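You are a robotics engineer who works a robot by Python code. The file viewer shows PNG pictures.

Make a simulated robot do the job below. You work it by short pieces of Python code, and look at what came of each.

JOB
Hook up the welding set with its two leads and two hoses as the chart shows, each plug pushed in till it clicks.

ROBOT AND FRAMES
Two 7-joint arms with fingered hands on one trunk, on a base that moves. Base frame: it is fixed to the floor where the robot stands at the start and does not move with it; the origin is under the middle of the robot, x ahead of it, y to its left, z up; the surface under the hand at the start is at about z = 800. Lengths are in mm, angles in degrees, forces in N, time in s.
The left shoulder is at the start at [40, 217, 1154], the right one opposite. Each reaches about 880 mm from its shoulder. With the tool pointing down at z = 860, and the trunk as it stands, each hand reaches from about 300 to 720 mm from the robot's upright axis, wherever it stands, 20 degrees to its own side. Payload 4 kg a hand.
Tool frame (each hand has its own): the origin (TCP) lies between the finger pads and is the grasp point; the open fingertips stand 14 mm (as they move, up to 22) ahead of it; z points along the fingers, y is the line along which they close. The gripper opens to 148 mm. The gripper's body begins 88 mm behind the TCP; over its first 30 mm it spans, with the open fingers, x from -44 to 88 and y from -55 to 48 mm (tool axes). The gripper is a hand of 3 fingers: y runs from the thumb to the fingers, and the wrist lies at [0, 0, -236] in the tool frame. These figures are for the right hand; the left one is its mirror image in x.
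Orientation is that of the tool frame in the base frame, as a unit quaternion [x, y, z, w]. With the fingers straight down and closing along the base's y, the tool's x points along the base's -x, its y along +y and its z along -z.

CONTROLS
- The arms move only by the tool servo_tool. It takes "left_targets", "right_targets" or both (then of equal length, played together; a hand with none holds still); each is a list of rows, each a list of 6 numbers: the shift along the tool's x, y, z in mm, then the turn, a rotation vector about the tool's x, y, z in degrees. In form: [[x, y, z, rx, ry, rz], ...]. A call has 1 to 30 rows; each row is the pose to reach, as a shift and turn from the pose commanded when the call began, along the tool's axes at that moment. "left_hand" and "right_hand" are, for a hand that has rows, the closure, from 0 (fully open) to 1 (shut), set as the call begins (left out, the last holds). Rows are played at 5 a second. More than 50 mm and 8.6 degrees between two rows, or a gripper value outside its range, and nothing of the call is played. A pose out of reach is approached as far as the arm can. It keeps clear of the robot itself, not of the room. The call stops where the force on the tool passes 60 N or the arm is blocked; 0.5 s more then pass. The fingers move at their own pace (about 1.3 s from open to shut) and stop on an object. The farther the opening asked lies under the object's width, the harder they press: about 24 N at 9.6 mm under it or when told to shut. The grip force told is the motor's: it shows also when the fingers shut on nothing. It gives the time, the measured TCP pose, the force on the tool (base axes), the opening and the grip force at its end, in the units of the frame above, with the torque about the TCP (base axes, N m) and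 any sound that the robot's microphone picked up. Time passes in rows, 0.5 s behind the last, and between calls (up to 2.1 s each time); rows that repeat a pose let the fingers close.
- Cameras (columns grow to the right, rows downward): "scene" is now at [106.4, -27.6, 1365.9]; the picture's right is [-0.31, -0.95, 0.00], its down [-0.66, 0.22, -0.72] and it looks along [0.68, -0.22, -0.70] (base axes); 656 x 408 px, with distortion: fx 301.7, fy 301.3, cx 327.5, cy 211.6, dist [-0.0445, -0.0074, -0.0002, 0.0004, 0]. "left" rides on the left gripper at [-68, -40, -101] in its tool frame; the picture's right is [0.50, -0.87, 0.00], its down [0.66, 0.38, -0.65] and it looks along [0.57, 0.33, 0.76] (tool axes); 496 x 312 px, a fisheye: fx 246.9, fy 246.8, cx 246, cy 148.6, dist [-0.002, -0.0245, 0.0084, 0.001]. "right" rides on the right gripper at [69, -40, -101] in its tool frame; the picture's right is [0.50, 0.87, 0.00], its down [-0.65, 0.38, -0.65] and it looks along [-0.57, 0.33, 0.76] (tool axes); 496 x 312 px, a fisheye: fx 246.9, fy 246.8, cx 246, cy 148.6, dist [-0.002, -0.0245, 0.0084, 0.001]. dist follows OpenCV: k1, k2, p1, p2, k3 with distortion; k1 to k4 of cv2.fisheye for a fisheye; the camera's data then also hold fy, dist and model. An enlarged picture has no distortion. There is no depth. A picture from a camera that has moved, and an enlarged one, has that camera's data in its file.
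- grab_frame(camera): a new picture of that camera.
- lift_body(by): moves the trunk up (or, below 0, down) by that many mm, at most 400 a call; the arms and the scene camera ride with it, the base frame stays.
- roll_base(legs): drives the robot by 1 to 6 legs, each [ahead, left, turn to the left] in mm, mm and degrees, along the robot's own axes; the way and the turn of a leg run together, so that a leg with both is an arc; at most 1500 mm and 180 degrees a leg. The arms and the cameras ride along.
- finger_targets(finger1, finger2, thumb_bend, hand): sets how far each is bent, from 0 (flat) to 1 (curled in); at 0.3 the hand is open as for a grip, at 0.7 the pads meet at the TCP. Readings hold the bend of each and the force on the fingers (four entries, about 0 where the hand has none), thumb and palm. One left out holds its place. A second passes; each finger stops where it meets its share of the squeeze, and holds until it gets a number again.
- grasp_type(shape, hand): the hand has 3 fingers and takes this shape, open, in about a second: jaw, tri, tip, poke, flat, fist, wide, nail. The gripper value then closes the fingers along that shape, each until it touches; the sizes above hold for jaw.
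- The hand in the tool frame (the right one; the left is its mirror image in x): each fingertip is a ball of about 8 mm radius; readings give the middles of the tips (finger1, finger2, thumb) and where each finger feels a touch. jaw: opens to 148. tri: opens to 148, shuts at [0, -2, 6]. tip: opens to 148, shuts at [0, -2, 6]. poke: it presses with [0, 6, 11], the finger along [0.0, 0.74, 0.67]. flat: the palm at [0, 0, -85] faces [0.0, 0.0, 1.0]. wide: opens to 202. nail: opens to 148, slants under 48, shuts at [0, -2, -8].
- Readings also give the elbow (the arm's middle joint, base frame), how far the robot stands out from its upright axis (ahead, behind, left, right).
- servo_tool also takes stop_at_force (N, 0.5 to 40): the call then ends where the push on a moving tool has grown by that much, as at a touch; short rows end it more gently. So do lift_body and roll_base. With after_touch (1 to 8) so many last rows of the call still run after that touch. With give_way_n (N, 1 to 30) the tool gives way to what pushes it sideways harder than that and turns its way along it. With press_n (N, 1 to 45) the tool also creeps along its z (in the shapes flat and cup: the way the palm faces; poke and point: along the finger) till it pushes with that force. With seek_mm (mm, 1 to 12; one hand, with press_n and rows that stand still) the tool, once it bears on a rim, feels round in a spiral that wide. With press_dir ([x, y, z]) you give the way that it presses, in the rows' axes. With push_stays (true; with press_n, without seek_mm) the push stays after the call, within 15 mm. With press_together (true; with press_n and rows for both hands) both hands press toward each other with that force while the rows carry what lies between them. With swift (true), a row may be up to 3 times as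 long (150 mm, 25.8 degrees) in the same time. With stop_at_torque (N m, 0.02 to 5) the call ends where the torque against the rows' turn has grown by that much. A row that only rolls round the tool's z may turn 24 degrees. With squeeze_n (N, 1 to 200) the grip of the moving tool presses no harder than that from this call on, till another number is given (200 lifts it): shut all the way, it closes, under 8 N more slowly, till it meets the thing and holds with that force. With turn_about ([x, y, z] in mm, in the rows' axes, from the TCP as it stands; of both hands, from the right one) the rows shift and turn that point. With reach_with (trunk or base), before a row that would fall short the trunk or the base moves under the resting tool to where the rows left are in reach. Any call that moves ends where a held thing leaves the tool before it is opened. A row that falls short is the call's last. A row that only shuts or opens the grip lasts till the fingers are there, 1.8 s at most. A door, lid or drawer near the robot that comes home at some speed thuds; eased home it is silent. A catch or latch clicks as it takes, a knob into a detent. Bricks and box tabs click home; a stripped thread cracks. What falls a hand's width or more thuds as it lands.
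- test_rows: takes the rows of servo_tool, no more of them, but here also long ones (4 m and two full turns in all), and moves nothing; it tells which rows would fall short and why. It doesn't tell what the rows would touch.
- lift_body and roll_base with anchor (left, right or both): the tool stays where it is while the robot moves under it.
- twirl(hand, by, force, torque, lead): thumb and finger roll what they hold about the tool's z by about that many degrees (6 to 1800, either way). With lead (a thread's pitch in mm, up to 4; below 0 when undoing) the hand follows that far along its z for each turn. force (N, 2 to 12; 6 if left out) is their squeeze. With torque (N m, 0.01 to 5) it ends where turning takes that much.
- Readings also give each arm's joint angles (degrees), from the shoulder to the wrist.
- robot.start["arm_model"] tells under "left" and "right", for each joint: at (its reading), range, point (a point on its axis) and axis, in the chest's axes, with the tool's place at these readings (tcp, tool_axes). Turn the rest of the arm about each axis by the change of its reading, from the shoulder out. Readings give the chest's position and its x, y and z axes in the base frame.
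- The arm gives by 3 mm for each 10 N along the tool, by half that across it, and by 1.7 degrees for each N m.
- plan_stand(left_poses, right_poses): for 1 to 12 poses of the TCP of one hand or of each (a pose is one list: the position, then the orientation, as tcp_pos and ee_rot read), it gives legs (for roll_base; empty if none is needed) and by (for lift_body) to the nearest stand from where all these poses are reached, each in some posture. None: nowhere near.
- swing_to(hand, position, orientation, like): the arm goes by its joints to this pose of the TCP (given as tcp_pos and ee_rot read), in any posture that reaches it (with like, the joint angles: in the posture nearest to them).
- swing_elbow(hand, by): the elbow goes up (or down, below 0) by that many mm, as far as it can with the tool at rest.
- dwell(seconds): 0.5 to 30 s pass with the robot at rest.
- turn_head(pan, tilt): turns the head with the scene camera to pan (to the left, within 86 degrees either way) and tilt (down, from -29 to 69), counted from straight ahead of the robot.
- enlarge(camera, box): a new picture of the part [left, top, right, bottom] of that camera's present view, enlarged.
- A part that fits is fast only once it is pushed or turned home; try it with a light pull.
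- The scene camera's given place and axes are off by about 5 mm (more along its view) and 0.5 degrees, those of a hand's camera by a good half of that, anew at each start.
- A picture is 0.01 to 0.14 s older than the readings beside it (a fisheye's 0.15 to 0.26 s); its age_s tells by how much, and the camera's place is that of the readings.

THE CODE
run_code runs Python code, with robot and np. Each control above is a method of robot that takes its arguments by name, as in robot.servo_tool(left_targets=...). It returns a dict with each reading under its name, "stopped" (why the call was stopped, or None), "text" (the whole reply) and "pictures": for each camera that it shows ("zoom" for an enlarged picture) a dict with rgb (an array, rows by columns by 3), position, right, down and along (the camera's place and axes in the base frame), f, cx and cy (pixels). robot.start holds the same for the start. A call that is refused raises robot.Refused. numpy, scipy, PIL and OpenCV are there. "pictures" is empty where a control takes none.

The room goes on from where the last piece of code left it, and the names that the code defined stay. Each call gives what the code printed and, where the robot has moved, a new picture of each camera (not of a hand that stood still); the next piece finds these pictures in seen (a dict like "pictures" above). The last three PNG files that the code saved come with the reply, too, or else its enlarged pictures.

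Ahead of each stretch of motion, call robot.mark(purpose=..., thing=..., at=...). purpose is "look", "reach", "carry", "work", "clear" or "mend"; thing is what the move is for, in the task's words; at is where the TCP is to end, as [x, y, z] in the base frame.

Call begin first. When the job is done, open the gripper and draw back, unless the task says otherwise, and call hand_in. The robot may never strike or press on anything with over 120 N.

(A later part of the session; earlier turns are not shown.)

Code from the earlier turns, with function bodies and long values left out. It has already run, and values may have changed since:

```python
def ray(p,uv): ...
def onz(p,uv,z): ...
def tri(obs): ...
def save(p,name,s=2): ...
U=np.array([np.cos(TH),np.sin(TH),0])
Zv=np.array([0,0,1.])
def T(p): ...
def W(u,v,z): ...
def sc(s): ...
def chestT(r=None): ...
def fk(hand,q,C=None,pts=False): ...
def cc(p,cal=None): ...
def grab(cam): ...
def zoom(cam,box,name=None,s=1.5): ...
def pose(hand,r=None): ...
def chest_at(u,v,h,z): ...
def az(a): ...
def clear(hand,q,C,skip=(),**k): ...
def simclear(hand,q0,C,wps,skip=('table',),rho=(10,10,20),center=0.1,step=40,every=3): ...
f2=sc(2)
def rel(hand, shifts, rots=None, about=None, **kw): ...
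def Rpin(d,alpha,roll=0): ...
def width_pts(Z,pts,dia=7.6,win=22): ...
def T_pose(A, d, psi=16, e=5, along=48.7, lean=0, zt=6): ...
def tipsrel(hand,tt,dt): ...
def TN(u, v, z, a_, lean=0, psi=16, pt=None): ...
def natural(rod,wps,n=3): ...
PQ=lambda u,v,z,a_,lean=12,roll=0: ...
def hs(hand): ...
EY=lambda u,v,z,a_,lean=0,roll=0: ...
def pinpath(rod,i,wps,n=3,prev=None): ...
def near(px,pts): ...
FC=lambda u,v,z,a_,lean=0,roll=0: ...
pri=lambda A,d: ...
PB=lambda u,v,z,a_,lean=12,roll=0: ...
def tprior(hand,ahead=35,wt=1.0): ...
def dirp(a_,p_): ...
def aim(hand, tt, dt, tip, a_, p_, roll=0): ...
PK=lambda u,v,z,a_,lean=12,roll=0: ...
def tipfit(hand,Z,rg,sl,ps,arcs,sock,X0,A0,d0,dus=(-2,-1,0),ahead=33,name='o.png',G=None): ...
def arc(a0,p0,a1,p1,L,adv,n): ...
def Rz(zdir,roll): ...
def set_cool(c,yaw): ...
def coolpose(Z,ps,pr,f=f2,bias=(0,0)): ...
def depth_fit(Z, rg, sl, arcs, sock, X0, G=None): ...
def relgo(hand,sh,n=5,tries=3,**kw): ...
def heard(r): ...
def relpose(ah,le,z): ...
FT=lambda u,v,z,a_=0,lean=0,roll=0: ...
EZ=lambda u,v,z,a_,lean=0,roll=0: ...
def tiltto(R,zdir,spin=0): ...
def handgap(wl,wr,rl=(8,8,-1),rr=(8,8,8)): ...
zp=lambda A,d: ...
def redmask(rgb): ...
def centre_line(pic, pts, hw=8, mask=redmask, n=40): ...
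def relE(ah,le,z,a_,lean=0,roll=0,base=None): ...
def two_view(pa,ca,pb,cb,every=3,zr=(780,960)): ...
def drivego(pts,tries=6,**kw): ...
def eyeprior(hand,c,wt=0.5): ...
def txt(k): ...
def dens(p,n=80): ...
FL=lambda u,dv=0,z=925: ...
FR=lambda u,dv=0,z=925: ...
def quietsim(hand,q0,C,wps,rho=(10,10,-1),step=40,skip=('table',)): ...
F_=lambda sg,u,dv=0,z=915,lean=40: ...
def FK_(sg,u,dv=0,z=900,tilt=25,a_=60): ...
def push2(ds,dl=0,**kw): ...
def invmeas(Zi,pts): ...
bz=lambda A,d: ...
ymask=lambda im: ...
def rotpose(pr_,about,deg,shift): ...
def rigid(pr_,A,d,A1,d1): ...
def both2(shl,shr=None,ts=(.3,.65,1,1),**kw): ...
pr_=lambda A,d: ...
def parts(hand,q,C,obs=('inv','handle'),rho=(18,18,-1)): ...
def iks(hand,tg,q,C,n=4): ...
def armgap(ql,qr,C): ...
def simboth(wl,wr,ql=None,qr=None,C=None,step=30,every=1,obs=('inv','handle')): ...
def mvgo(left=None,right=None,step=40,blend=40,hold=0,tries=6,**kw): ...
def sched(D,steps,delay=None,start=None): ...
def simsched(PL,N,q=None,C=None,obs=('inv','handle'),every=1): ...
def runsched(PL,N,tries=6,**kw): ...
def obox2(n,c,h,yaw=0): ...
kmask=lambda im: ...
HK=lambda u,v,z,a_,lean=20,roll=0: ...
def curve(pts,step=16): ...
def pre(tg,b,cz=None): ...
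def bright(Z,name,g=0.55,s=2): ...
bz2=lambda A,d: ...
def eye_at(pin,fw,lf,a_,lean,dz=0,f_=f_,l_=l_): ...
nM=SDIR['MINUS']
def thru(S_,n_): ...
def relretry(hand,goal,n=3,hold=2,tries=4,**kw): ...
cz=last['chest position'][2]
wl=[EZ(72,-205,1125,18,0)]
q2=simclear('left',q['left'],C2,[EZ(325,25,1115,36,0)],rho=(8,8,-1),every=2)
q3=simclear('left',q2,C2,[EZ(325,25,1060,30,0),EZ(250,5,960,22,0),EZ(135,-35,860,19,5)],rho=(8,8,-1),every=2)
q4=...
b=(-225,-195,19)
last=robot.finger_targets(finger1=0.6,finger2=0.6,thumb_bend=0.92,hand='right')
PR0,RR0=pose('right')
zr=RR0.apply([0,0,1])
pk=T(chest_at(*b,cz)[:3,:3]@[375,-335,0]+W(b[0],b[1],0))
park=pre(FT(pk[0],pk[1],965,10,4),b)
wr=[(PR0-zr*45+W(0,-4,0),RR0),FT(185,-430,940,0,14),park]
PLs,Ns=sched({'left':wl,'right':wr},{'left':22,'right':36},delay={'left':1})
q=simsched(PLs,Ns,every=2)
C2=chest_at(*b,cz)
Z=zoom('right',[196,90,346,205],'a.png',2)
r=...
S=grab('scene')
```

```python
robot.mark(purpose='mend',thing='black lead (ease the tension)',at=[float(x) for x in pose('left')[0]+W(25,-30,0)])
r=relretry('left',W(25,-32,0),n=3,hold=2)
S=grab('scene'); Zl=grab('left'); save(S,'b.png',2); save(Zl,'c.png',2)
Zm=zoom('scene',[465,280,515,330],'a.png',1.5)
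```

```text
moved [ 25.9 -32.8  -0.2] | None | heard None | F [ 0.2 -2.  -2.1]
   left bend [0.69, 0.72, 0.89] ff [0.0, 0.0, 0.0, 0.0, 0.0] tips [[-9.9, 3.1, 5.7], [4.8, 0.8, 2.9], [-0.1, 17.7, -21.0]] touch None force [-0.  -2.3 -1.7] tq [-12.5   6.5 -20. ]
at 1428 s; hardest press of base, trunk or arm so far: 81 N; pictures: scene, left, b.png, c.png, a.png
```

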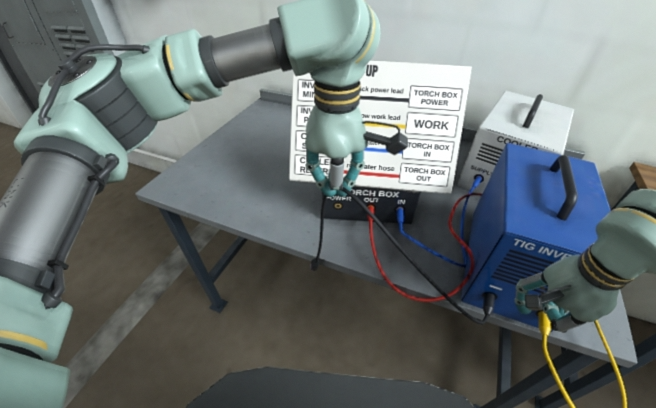

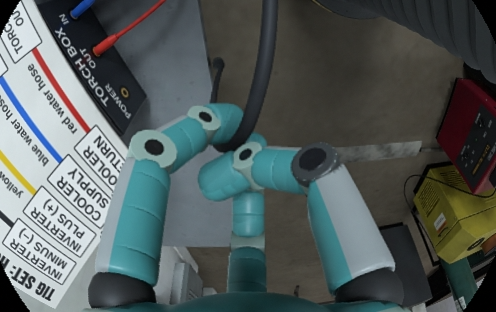

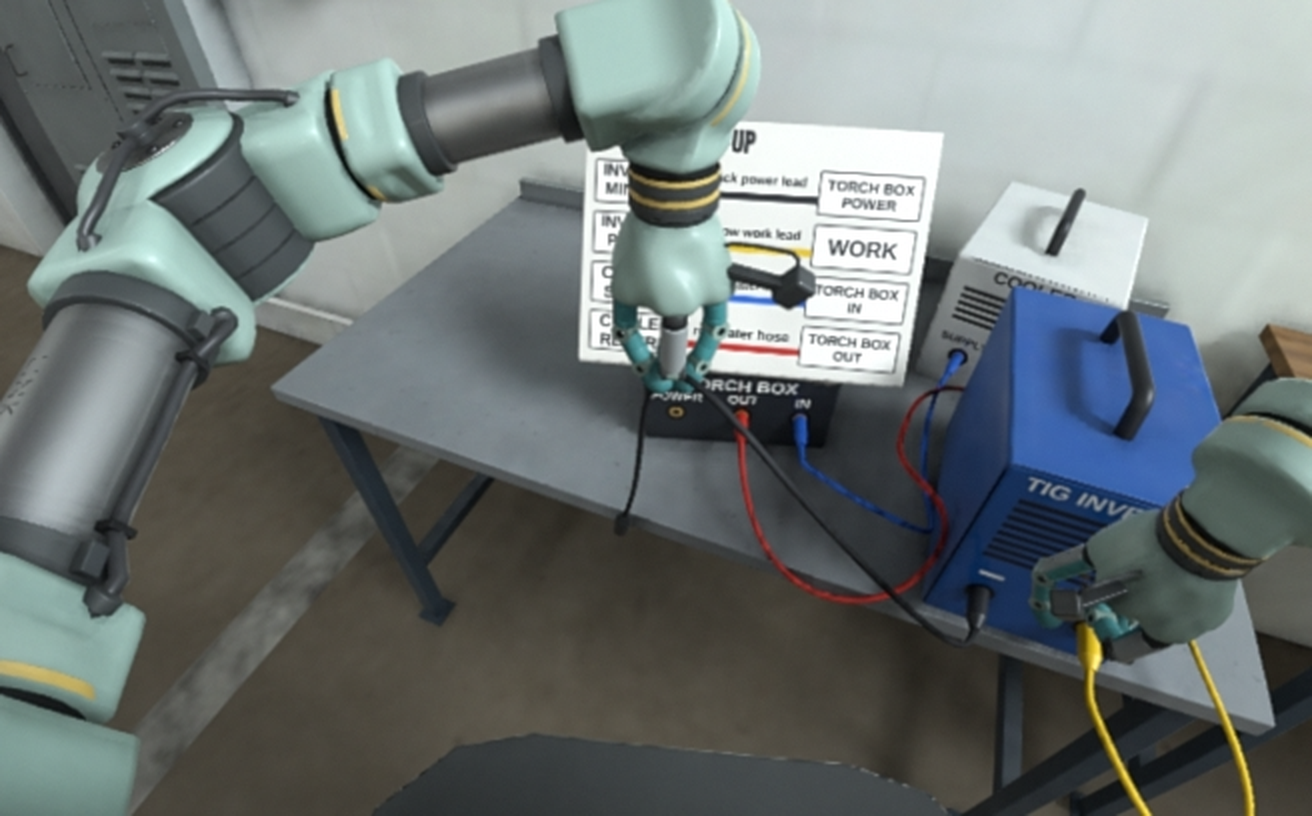

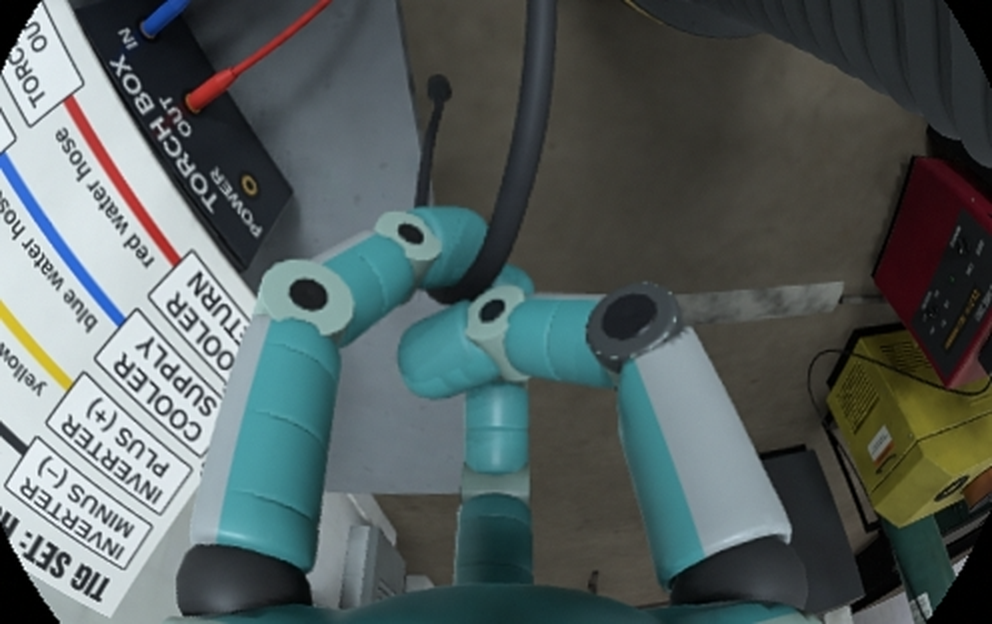

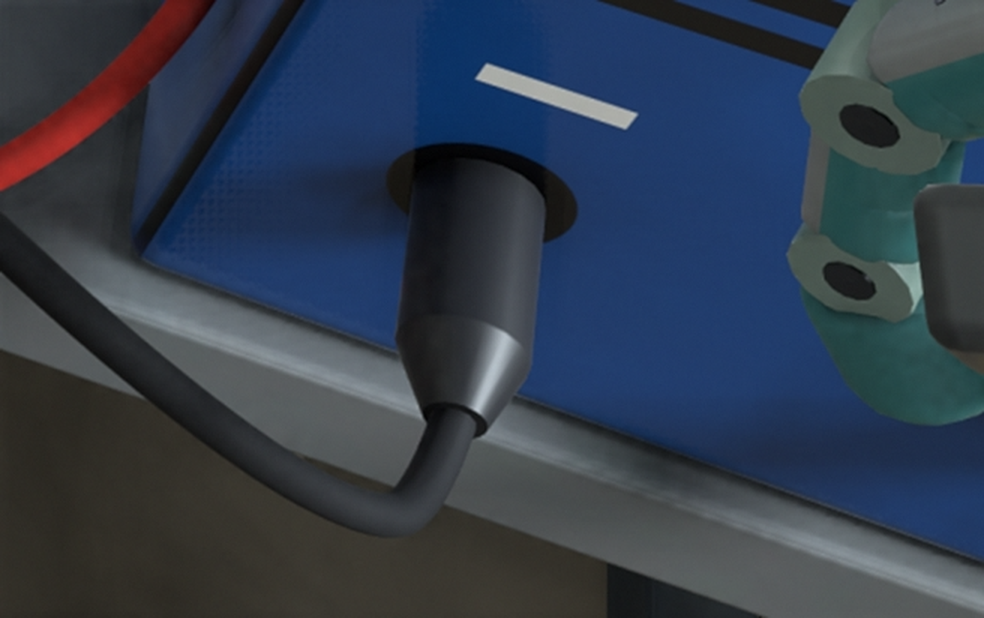

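```python
Za=zoom('scene',[290,235,340,285],'a.png',1.5); Zb=zoom('left',[195,20,245,70],'c.png',1.5); bright(Za,'a.png',0.7,1.5); bright(Zb,'c.png',0.7,1.5)
print(Za.get('age_s'),Zb.get('age_s'))
X,e=tri([(cc(S),f2(622,525)),(cc(Zl),f2(438,88))]); print(T(X),e, 'eye',T(pose('left')[0]+pose('left')[1].apply([0,4,-6])))
```

```text
0.107 0.187
[271.4  47.6 801.9] [23.1, 23.1] eye [ 226.2   -9.1 1119.6]
at 1434 s; hardest press of base, trunk or arm so far: 81 N; pictures: a.png, c.png
```

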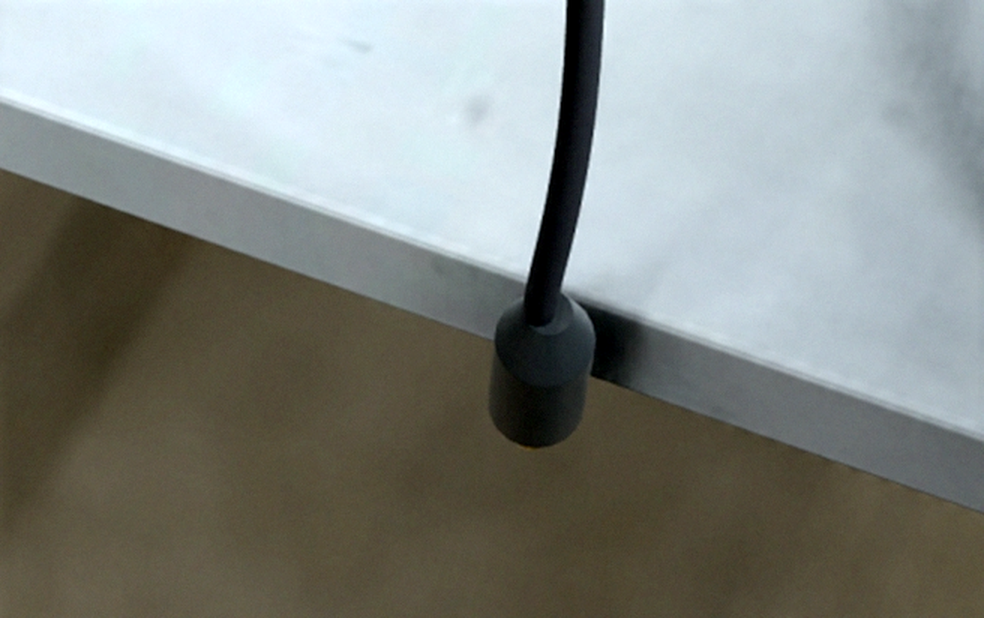

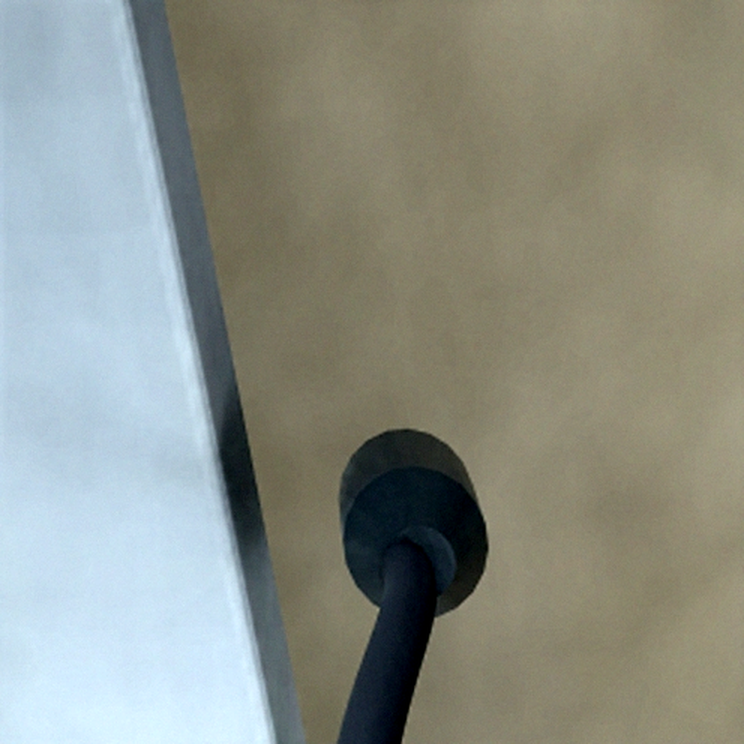

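```python
print('dist by size',20.6*Zb['f']/(147/1.5)); o,v=ray(cc(Zb),sc(1.5)(414,542)); print('shoulder of the plug',T(o+v*20.6*Zb['f']/(147/1.5)))
last=robot.finger_targets(finger1=0.78,finger2=0.78,thumb_bend=1.0,hand='left'); hs('left')
Zl=grab('left'); save(Zl,'c.png',2); S=grab('scene'); save(S,'b.png',2)
```

```text
dist by size 388.940612244898
shoulder of the plug [265.6  31.4 847.9]
   left bend [0.72, 0.74, 1.0] ff [0.0, 0.0, 0.1, 0.0, 0.1] tips [[-7.7, -1.0, 2.2], [5.0, -1.9, -1.3], [-0.4, 28.0, -39.8]] touch None force [-0.4 -2.2 -2.4] tq [22.6 28.1 30. ]
at 1437 s; hardest press of base, trunk or arm so far: 81 N; pictures: scene, left, c.png, b.png
```

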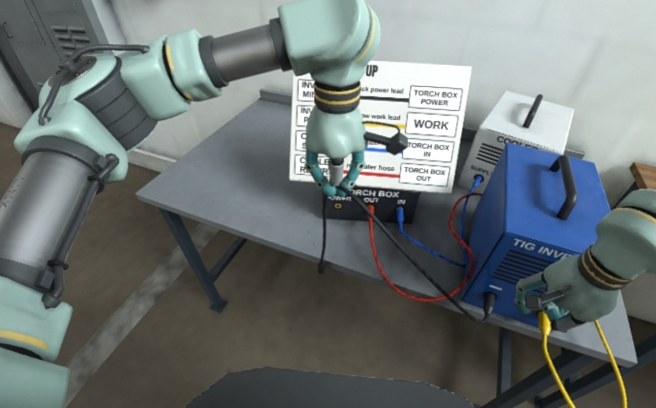

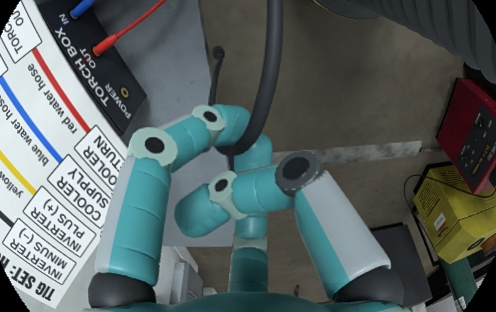

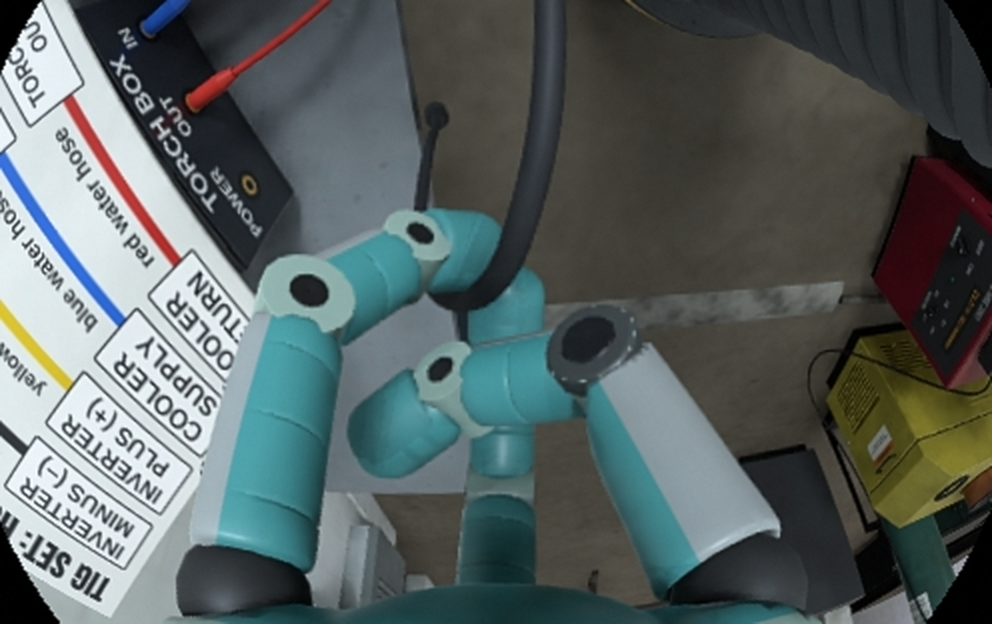

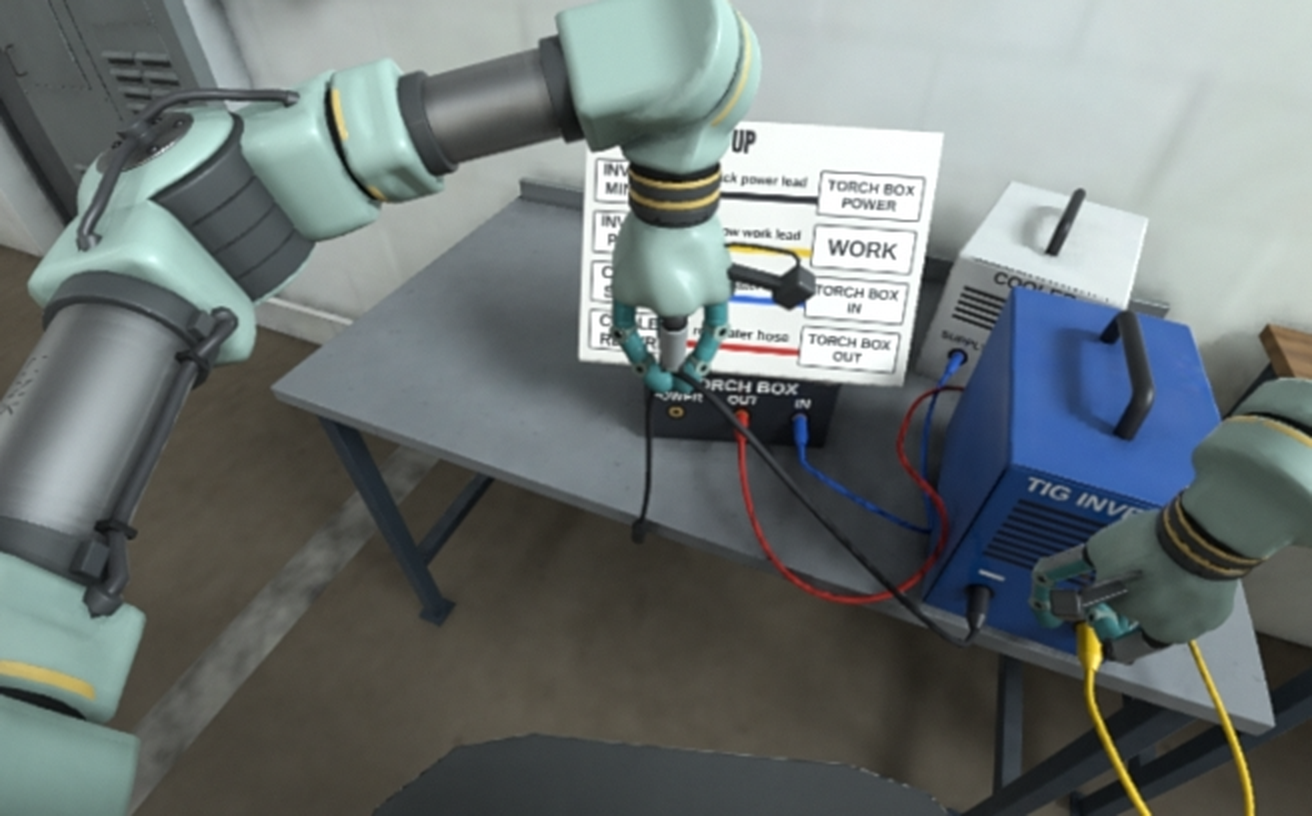

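```python
for nm,p in (('shoulder',(545,342)),('face',(537,408))):
    o,v=ray(cc(Za),sc(1.5)(*p)); print(nm,[T(o+v*(uu-o@U)/(v@U)).round() for uu in (260,266,272)])
print('dist by size',20.6*Za['f']/(100/1.5),T(o+v*20.6*Za['f']/(98/1.5)))
J1=W(235,-342,861); eye=lambda:pose('left')[0]+pose('left')[1].apply([0,2,-6]); print('chord now',np.linalg.norm(eye()-J1))
```

```text
shoulder [array([260.,  41., 831.]), array([266.,  44., 822.]), array([272.,  48., 813.])]
face [array([260.,  44., 807.]), array([266.,  47., 797.]), array([272.,  50., 787.])]
dist by size 763.1064 [264.2  46.  800.3]
chord now 420.5486431025074
at 1437 s; hardest press of base, trunk or arm so far: 81 N; pictures: none, as the robot has not moved
```

```python
P0,R0=pose('left'); e0=eye(); print(T(e0))
E=lambda u,v,z,R_=None:(W(u,v,z)-(R_ or R0).apply([0,2,-6]),R_ or R0)
wl=[E(232,-27,1149),E(290,-32,1151),E(343,-43,1151)]
print([round(np.linalg.norm(w[0]+R0.apply([0,2,-6])-J1)) for w in wl],quietsim('left',np.array(last['left_joint angles']),chestT(last),wl,rho=(8,8,-1)))
robot.mark(purpose='carry',thing='black lead to TORCH BOX POWER',at=[float(x) for x in wl[-1][0]])
r=mvgo(left=wl,step=10,blend=20); hs('left'); print('chord',np.linalg.norm(eye()-J1))
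S=grab('scene'); save(S,'b.png',2); Zl=grab('left'); save(Zl,'c.png',2)
```

```text
[ 224.6  -10.4 1119.4]
[427, 428, 430] (array([ 100.7,   -7.1,  -76.9,   40.7,  138.3, -134.6,  106.5]), 0, 16, (198, 'chart', 'finger', 4))
t 1442.2 stopped: None | base [-229. -198.] 18.8 | L [ 340.9  -43.8 1145.9] F [-0.8 -2.9 -2.2] | R [ 223.6 -394.2  965.6] F [-0.3 -0.2  0.8]
left at [ 340.9  -43.8 1145.9] err [-0.3  0.   0.9] deg 0.2 q [100.5, -5.7, -76.2, 44.1, 139.0, -135.6, 109.1]
   left bend [0.72, 0.74, 1.0] ff [0.1, 0.0, 0.1, 0.1, 0.0] tips [[-7.7, -1.0, 2.2], [2.9, -2.5, -1.5], [-0.3, 27.3, -40.1]] touch None force [-0.8 -2.9 -2.2] tq [ 59.7 -23.1 -20. ]
chord 430.8644526651547
at 1444 s; hardest press of base, trunk or arm so far: 81 N; pictures: scene, left, b.png, c.png
```

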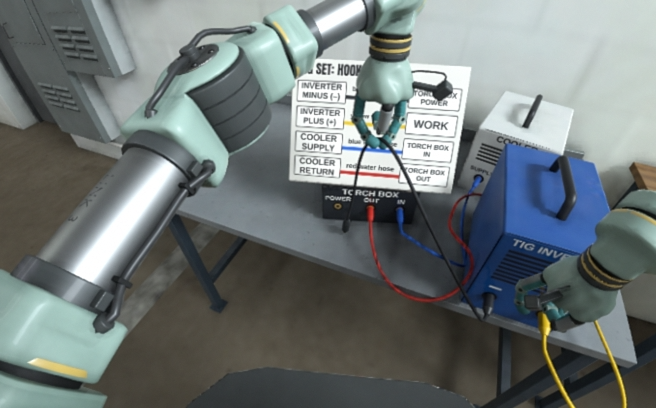

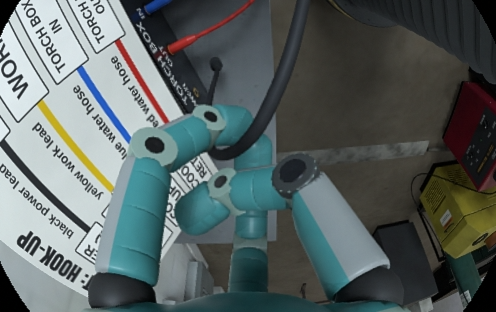

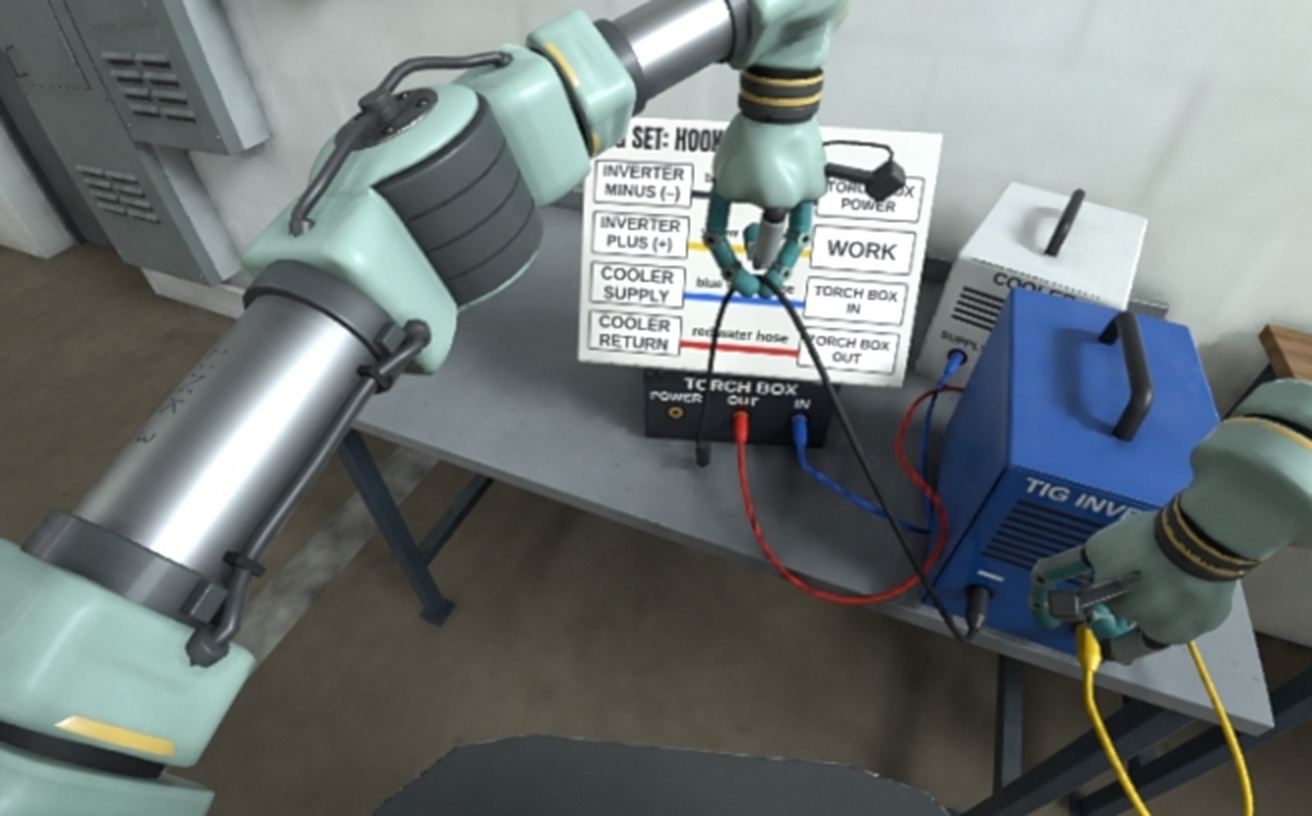

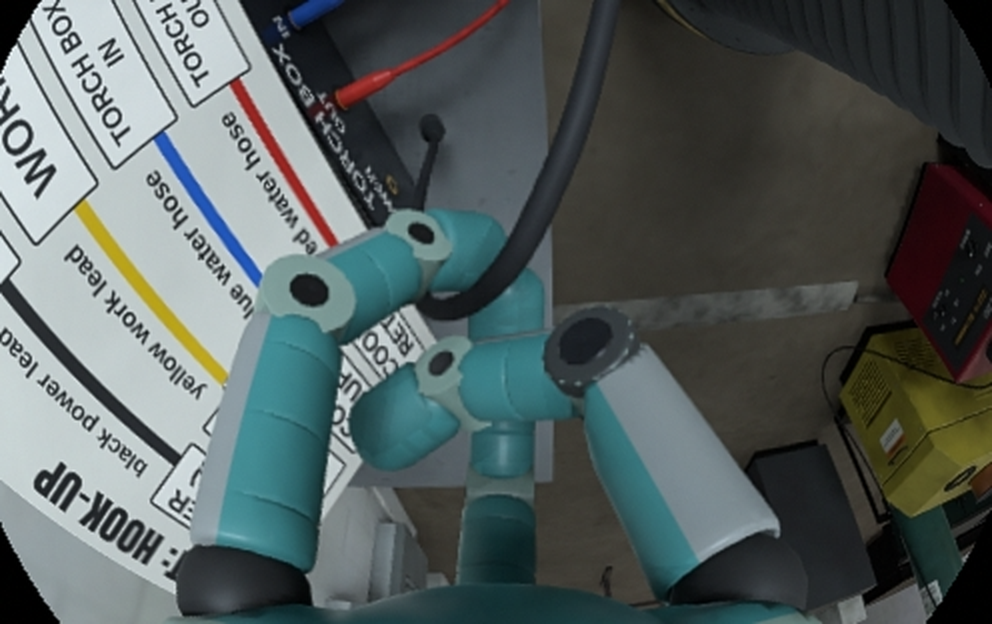

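```python
ims=[]; Zs_=[]
for k in range(4):
    Zk=zoom('scene',[325,200,380,250]); Zs_.append(Zk); im=(Zk['rgb']/255.)**0.7; ims.append((im*255).astype(np.uint8))
save(np.r_[np.concatenate(ims[:2],1),np.concatenate(ims[2:],1)],'a.png',1)
Zb=zoom('left',[190,35,240,85],'c.png',1.5); bright(Zb,'c.png',0.7,1.5)
```

```text
at 1444 s; hardest press of base, trunk or arm so far: 81 N; pictures: a.png, c.png
```

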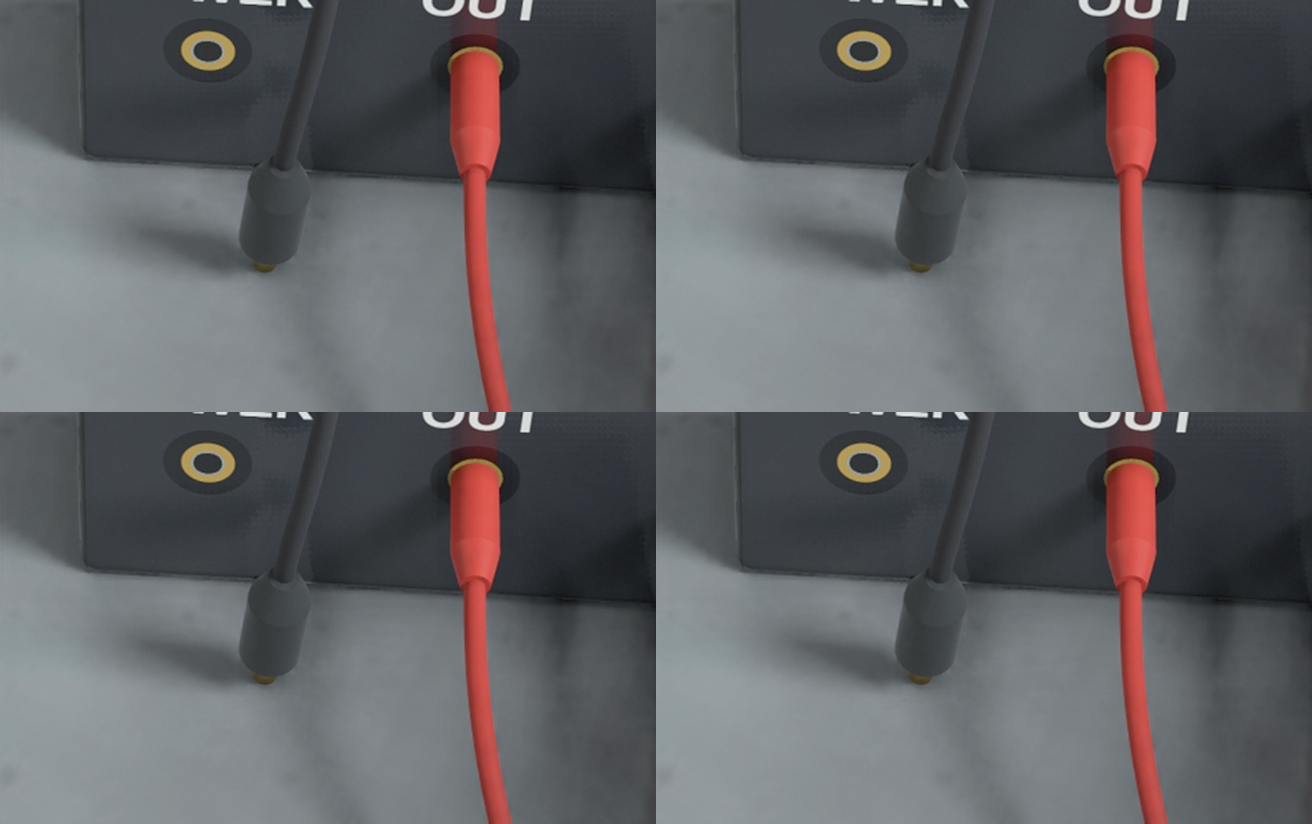

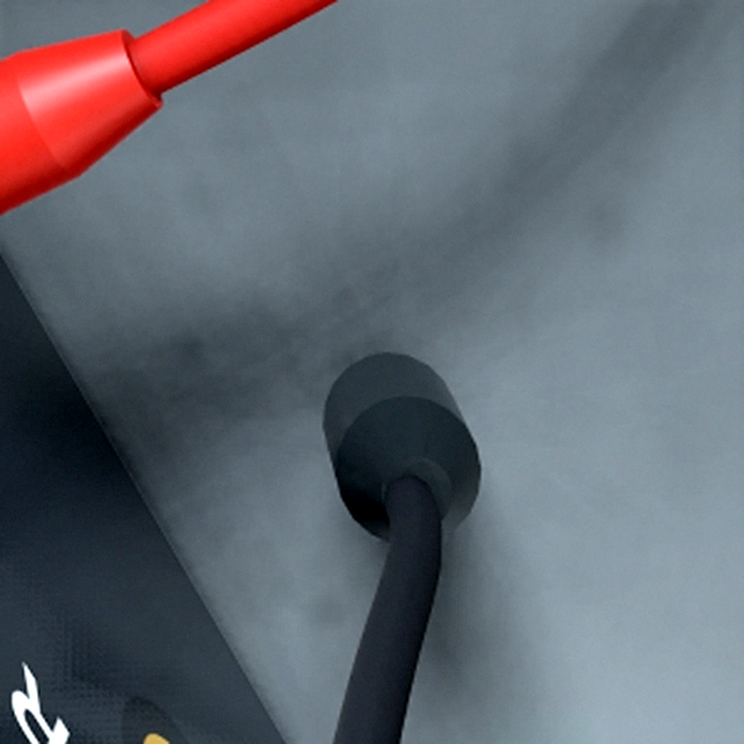

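```python
Zk=Zs_[0]
X,e=tri([(cc(Zk),(280,193)),(cc(Zb),sc(1.5)(408,470))]); print('shoulder',T(X),e); tp_=onz(cc(Zk),(264,266),802); print('tip on bench',T(tp_),np.linalg.norm(X-tp_),'eye dist',np.linalg.norm(eye()-tp_))
print('POWER',T(onz(cc(Zk),(207,51),861)),'red',[T(onz(cc(Zk),p,z)).round() for p,z in (((474,170),861),((478,280),848),((497,400),832))])
# arc about the tip
P0,R0=pose('left'); arc=[]
for hgt,rad,a_ in ((322,333,186),(285,330,182),(230,325,176),(160,322,173),(95,324,172),(55,326,172)):
    hz=np.sqrt(rad**2-hgt**2); p=tp_+az(a_)*hz+Zv*hgt; arc.append(p); print(T(p).round(),'chord',round(np.linalg.norm(p-J1)))
```

```text
shoulder [398.5  25.8 846.5] [1.2, 1.2]
tip on bench [403.1  30.6 802. ] 45.03998144461127 eye dist 362.604653827445
POWER [436.1  67.2 861. ] red [array([420., -33., 861.]), array([388., -47., 848.]), array([357., -65., 832.])]
[ 319.   22. 1124.] chord 457
[ 237.   25. 1087.] chord 431
[ 174.   47. 1032.] chord 429
[126.  65. 962.] chord 433
[ 96.  74. 897.] chord 440
[ 85.  75. 857.] chord 444
at 1444 s; hardest press of base, trunk or arm so far: 81 N; pictures: none, as the robot has not moved
```

```python
arc=[]
for hgt,rad,a_ in ((325,355,208),(285,350,193),(230,346,185),(160,344,181),(95,345,179),(55,348,179)):
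    hz=np.sqrt(rad**2-hgt**2); p=tp_+az(a_)*hz+Zv*hgt; arc.append(p); print(T(p).round(),'chord',round(np.linalg.norm(p-J1)))
Rs=[Rpin(az(a_),l_) for a_,l_ in ((18,0),(17,0),(15,0),(13,2),(12,4),(12,5))]
wl=[(p-R_.apply([0,2,-6]),R_) for p,R_ in zip(arc,Rs)]
q=simclear('left',np.array(last['left_joint angles']),chestT(last),wl,rho=(8,8,-1),every=2); print(armgap(q,np.array(last['right_joint angles']),chestT(last)))
```

```text
[ 277.  -36. 1127.] chord 407
[ 205.  -15. 1087.] chord 399
[ 146.    8. 1032.] chord 400
[ 99.  25. 962.] chord 405
[ 72.  36. 897.] chord 414
[ 60.  37. 857.] chord 417
0 tcp [ 320.  -42. 1141.] err 0 q [  99.   -1.  -77.   54.  140. -135.  112.] mg 22 elb [  92.   98. 1301.] [(213, 'chart', 'finger'), (235, 'chartbase', 'finger')]
2 tcp [ 254.  -31. 1109.] err 0 q [  96.   10.  -78.   82.  141. -130.  119.] mg 23 elb [  71.  169. 1277.] [(245, 'inv', 'cam'), (248, 'chart', 'finger')]
4 tcp [ 193.  -12. 1071.] err 0 q [  92.   19.  -79.  101.  138. -126.  125.] mg 26 elb [  46.  219. 1251.] [(263, 'inv', 'cam'), (273, 'chart', 'finger')]
6 tcp [ 142.    8. 1021.] err 0 q [  85.   26.  -80.  115.  132. -123.  128.] mg 29 elb [  19.  255. 1212.] [(290, 'chart', 'finger'), (290, 'torch', 'thumb')]
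8 tcp [102.  23. 960.] err 0 q [  76.   31.  -80.  126.  121. -122.  129.] mg 18 elb [ -12.  277. 1159.] [(305, 'chart', 'finger'), (306, 'chartbase', 'finger')]
10 tcp [ 72.  34. 893.] err 0 q [  63.   35.  -81.  130.  107. -122.  126.] mg 14 elb [ -52.  286. 1097.] [(324, 'chart', 'finger'), (325, 'chartbase', 'finger')]
12 tcp [ 58.  36. 851.] err 0 q [  55.   36.  -81.  130.   97. -121.  123.] mg 14 elb [ -79.  284. 1060.] [(340, 'chart', 'finger'), (340, 'chartbase', 'finger')]
worst (213, 'chart', 'finger', 0)
(308, 'cam', 'cam')
at 1444 s; hardest press of base, trunk or arm so far: 81 N; pictures: none, as the robot has not moved
```

```python
robot.mark(purpose='carry',thing='black lead plug (laid before POWER)',at=[float(x) for x in wl[-1][0]])
wl[0]=(wl[0][0]-Zv*5,wl[0][1])
r=mvgo(left=wl[:3],step=20,blend=30); hs('left')
S=grab('scene'); save(S,'b.png',2)
```

```text
t 1447.9 stopped: None | base [-229. -198.] 18.8 | L [ 146.6    9.5 1023.7] F [-0.2 -0.7 -1.1] | R [ 223.6 -394.1  965.6] F [-0.3 -0.2  0.1]
left at [ 146.6    9.5 1023.7] err [ 2.9  2.  -2.3] deg 0.4 q [86.9, 26.0, -79.9, 115.2, 133.0, -122.6, 127.2]
   left bend [0.72, 0.74, 1.0] ff [0.1, 0.0, 0.0, 0.0, 0.0] tips [[-7.2, -1.3, 1.8], [2.9, -2.5, -1.5], [-0.3, 28.4, -41.3]] touch None force [-0.2 -0.7 -1.1] tq [16.1 15.6 10. ]
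at 1448 s; hardest press of base, trunk or arm so far: 81 N; pictures: scene, left, b.png
```

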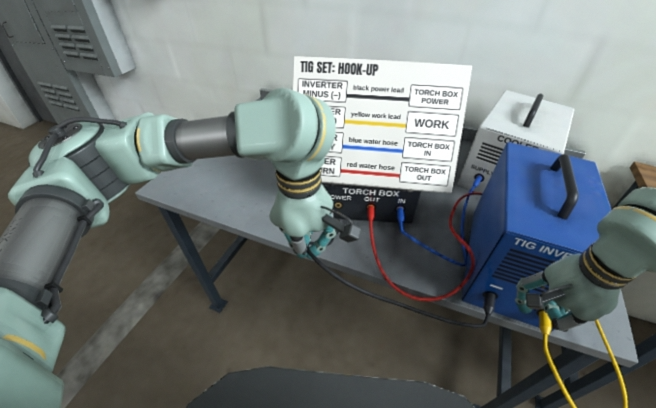

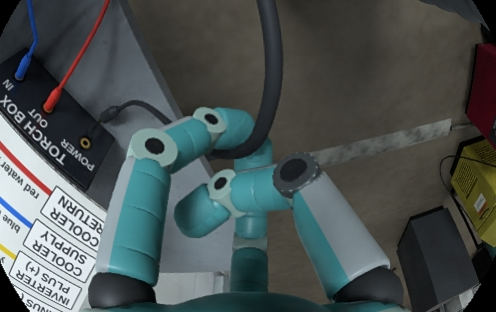

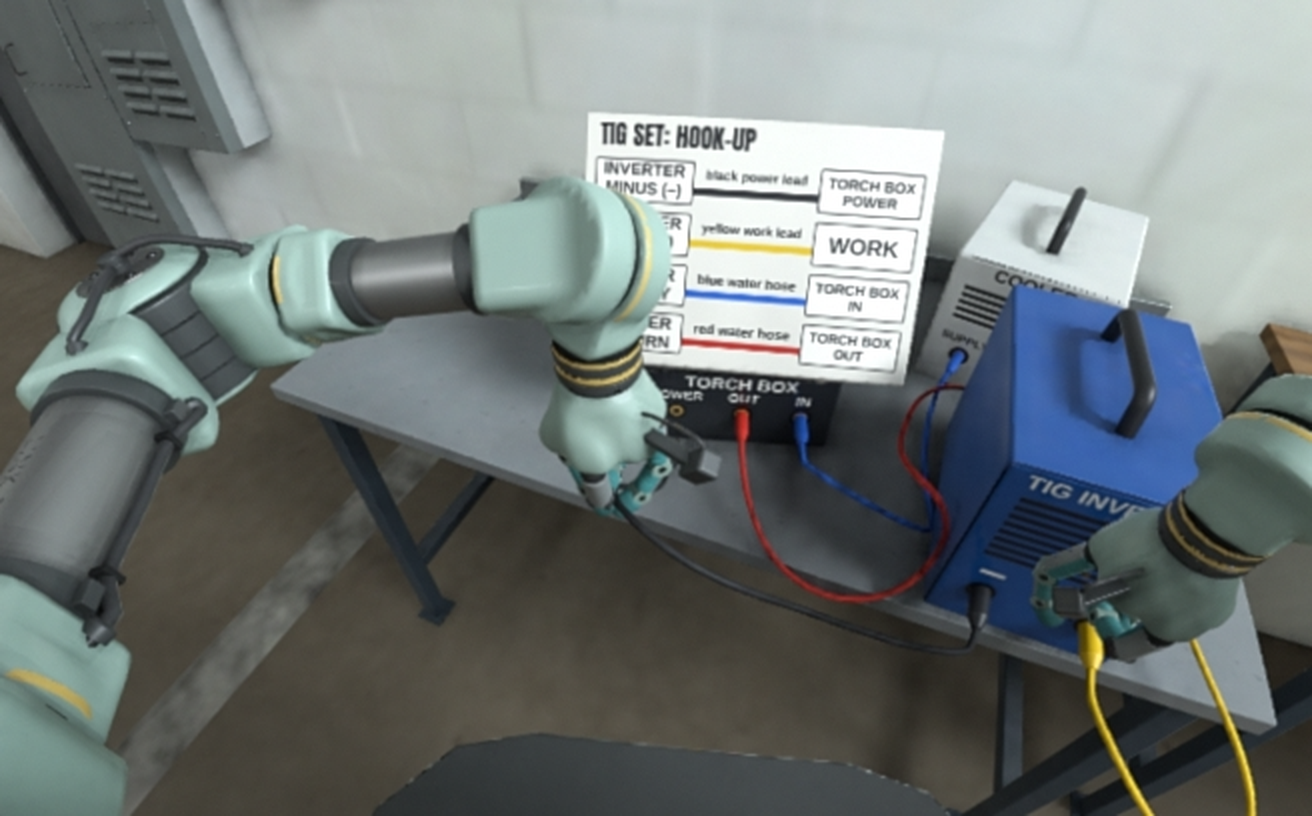

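```python
Zb=zoom('left',[80,80,160,150],'c.png',2); bright(Zb,'c.png',0.7,2)
Zl=grab('left'); print(T(onz(cc(Zl),(98,122),805)))
```

```text
[444.   63.1 805. ]
at 1448 s; hardest press of base, trunk or arm so far: 81 N; pictures: c.png
```

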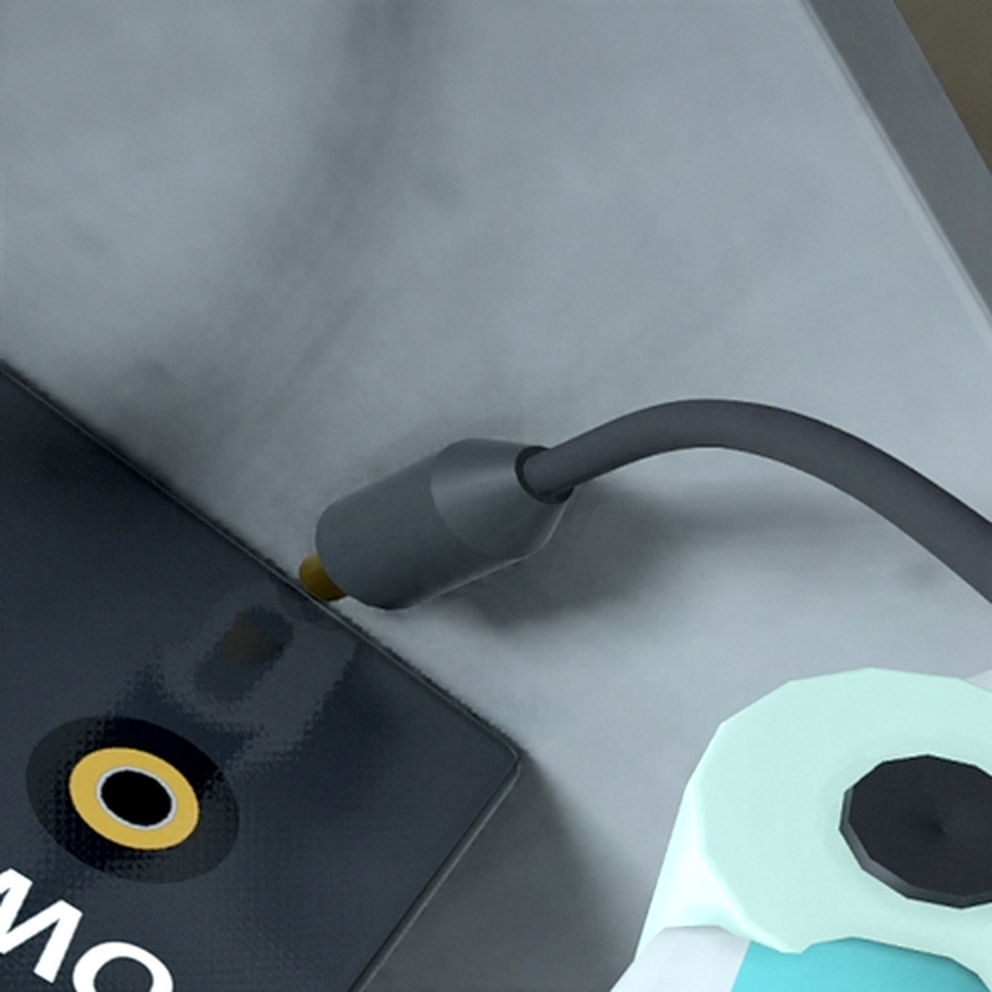

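```python
arc2=[W(98,12,962),W(70,16,897),W(60,18,858)]
print([(round(np.linalg.norm(p-W(436,60,805))),round(np.linalg.norm(p-J1))) for p in arc2])
wl=[(p-R_.apply([0,2,-6]),R_) for p,R_ in zip(arc2,Rs[3:])]
print(quietsim('left',np.array(last['left_joint angles']),chestT(last),wl,rho=(8,8,-1)))
r=mvgo(left=wl,step=20,blend=30); hs('left')
S=grab('scene'); save(S,'b.png',2); Zl=grab('left'); save(Zl,'c.png',2)
```

```text
[(376, 393), (380, 396), (382, 400)]
(array([  58. ,   33.2,  -83.9,  130.5,   98.1, -120.6,  127.5]), 0, 13, (296, 'chart', 'finger', 0))
t 1450.7 stopped: None | base [-229. -198.] 18.8 | L [ 56.3  16.9 853.7] F [ 0.1 -0.1  0.3] | R [ 223.4 -394.   965.7] F [ 0.2  0.3 -0.2]
left at [ 56.3  16.9 853.7] err [-2.2 -0.8  1.9] deg 0.4 q [57.4, 33.3, -83.7, 131.7, 98.4, -121.6, 129.2]
   left bend [0.73, 0.74, 1.0] ff [0.0, 0.0, 0.0, 0.0, 0.1] tips [[-6.3, -0.7, 1.3], [2.9, -2.5, -1.5], [0.0, 28.2, -39.3]] touch None force [ 0.1 -0.1  0.3] tq [-15.6  16.1 -30. ]
at 1451 s; hardest press of base, trunk or arm so far: 81 N; pictures: scene, left, b.png, c.png
```

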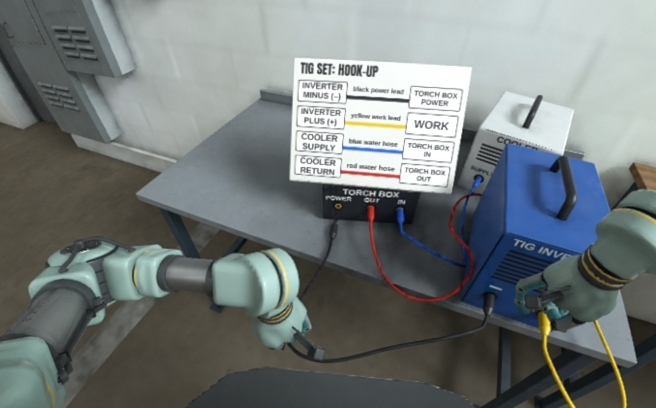

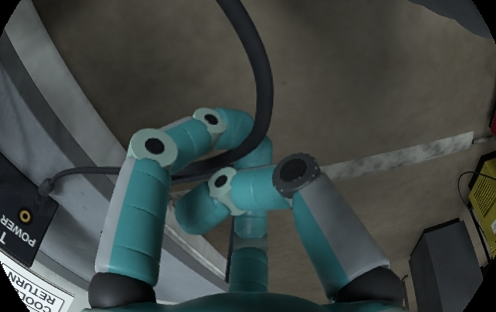

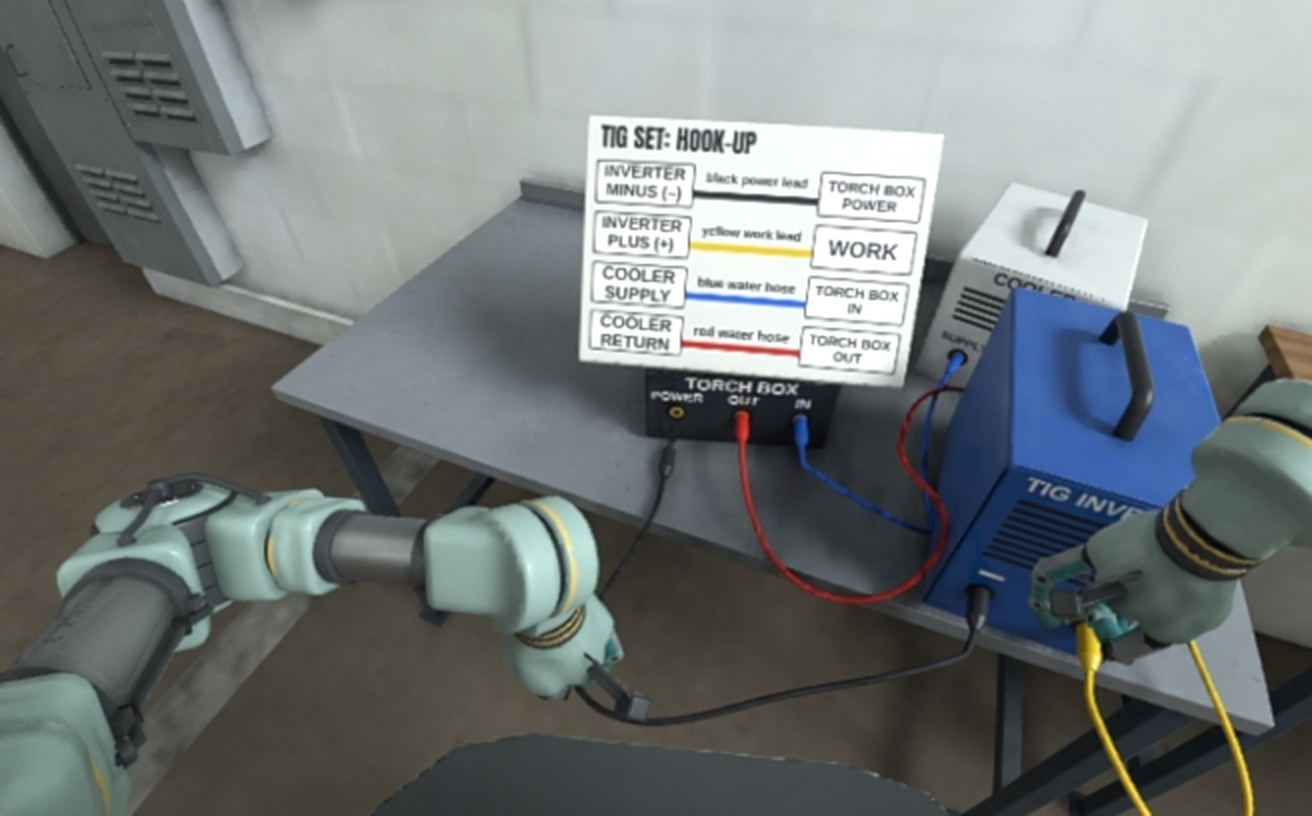

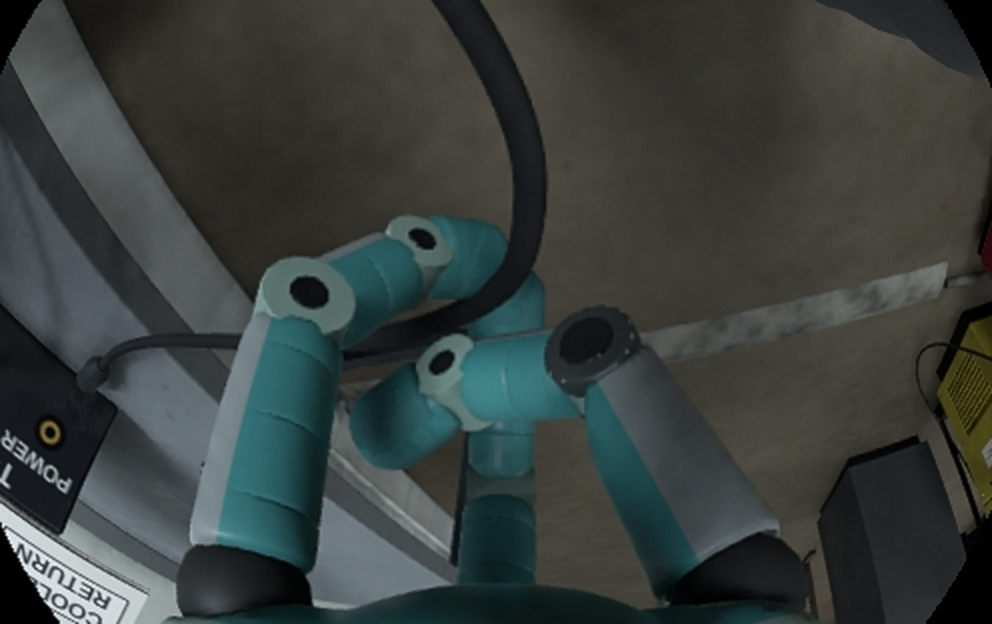

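```python
Zs=zoom('scene',[310,200,360,250],'a.png',2); bright(Zs,'a.png',0.7,2)
```

```text
at 1451 s; hardest press of base, trunk or arm so far: 81 N; pictures: a.png
```

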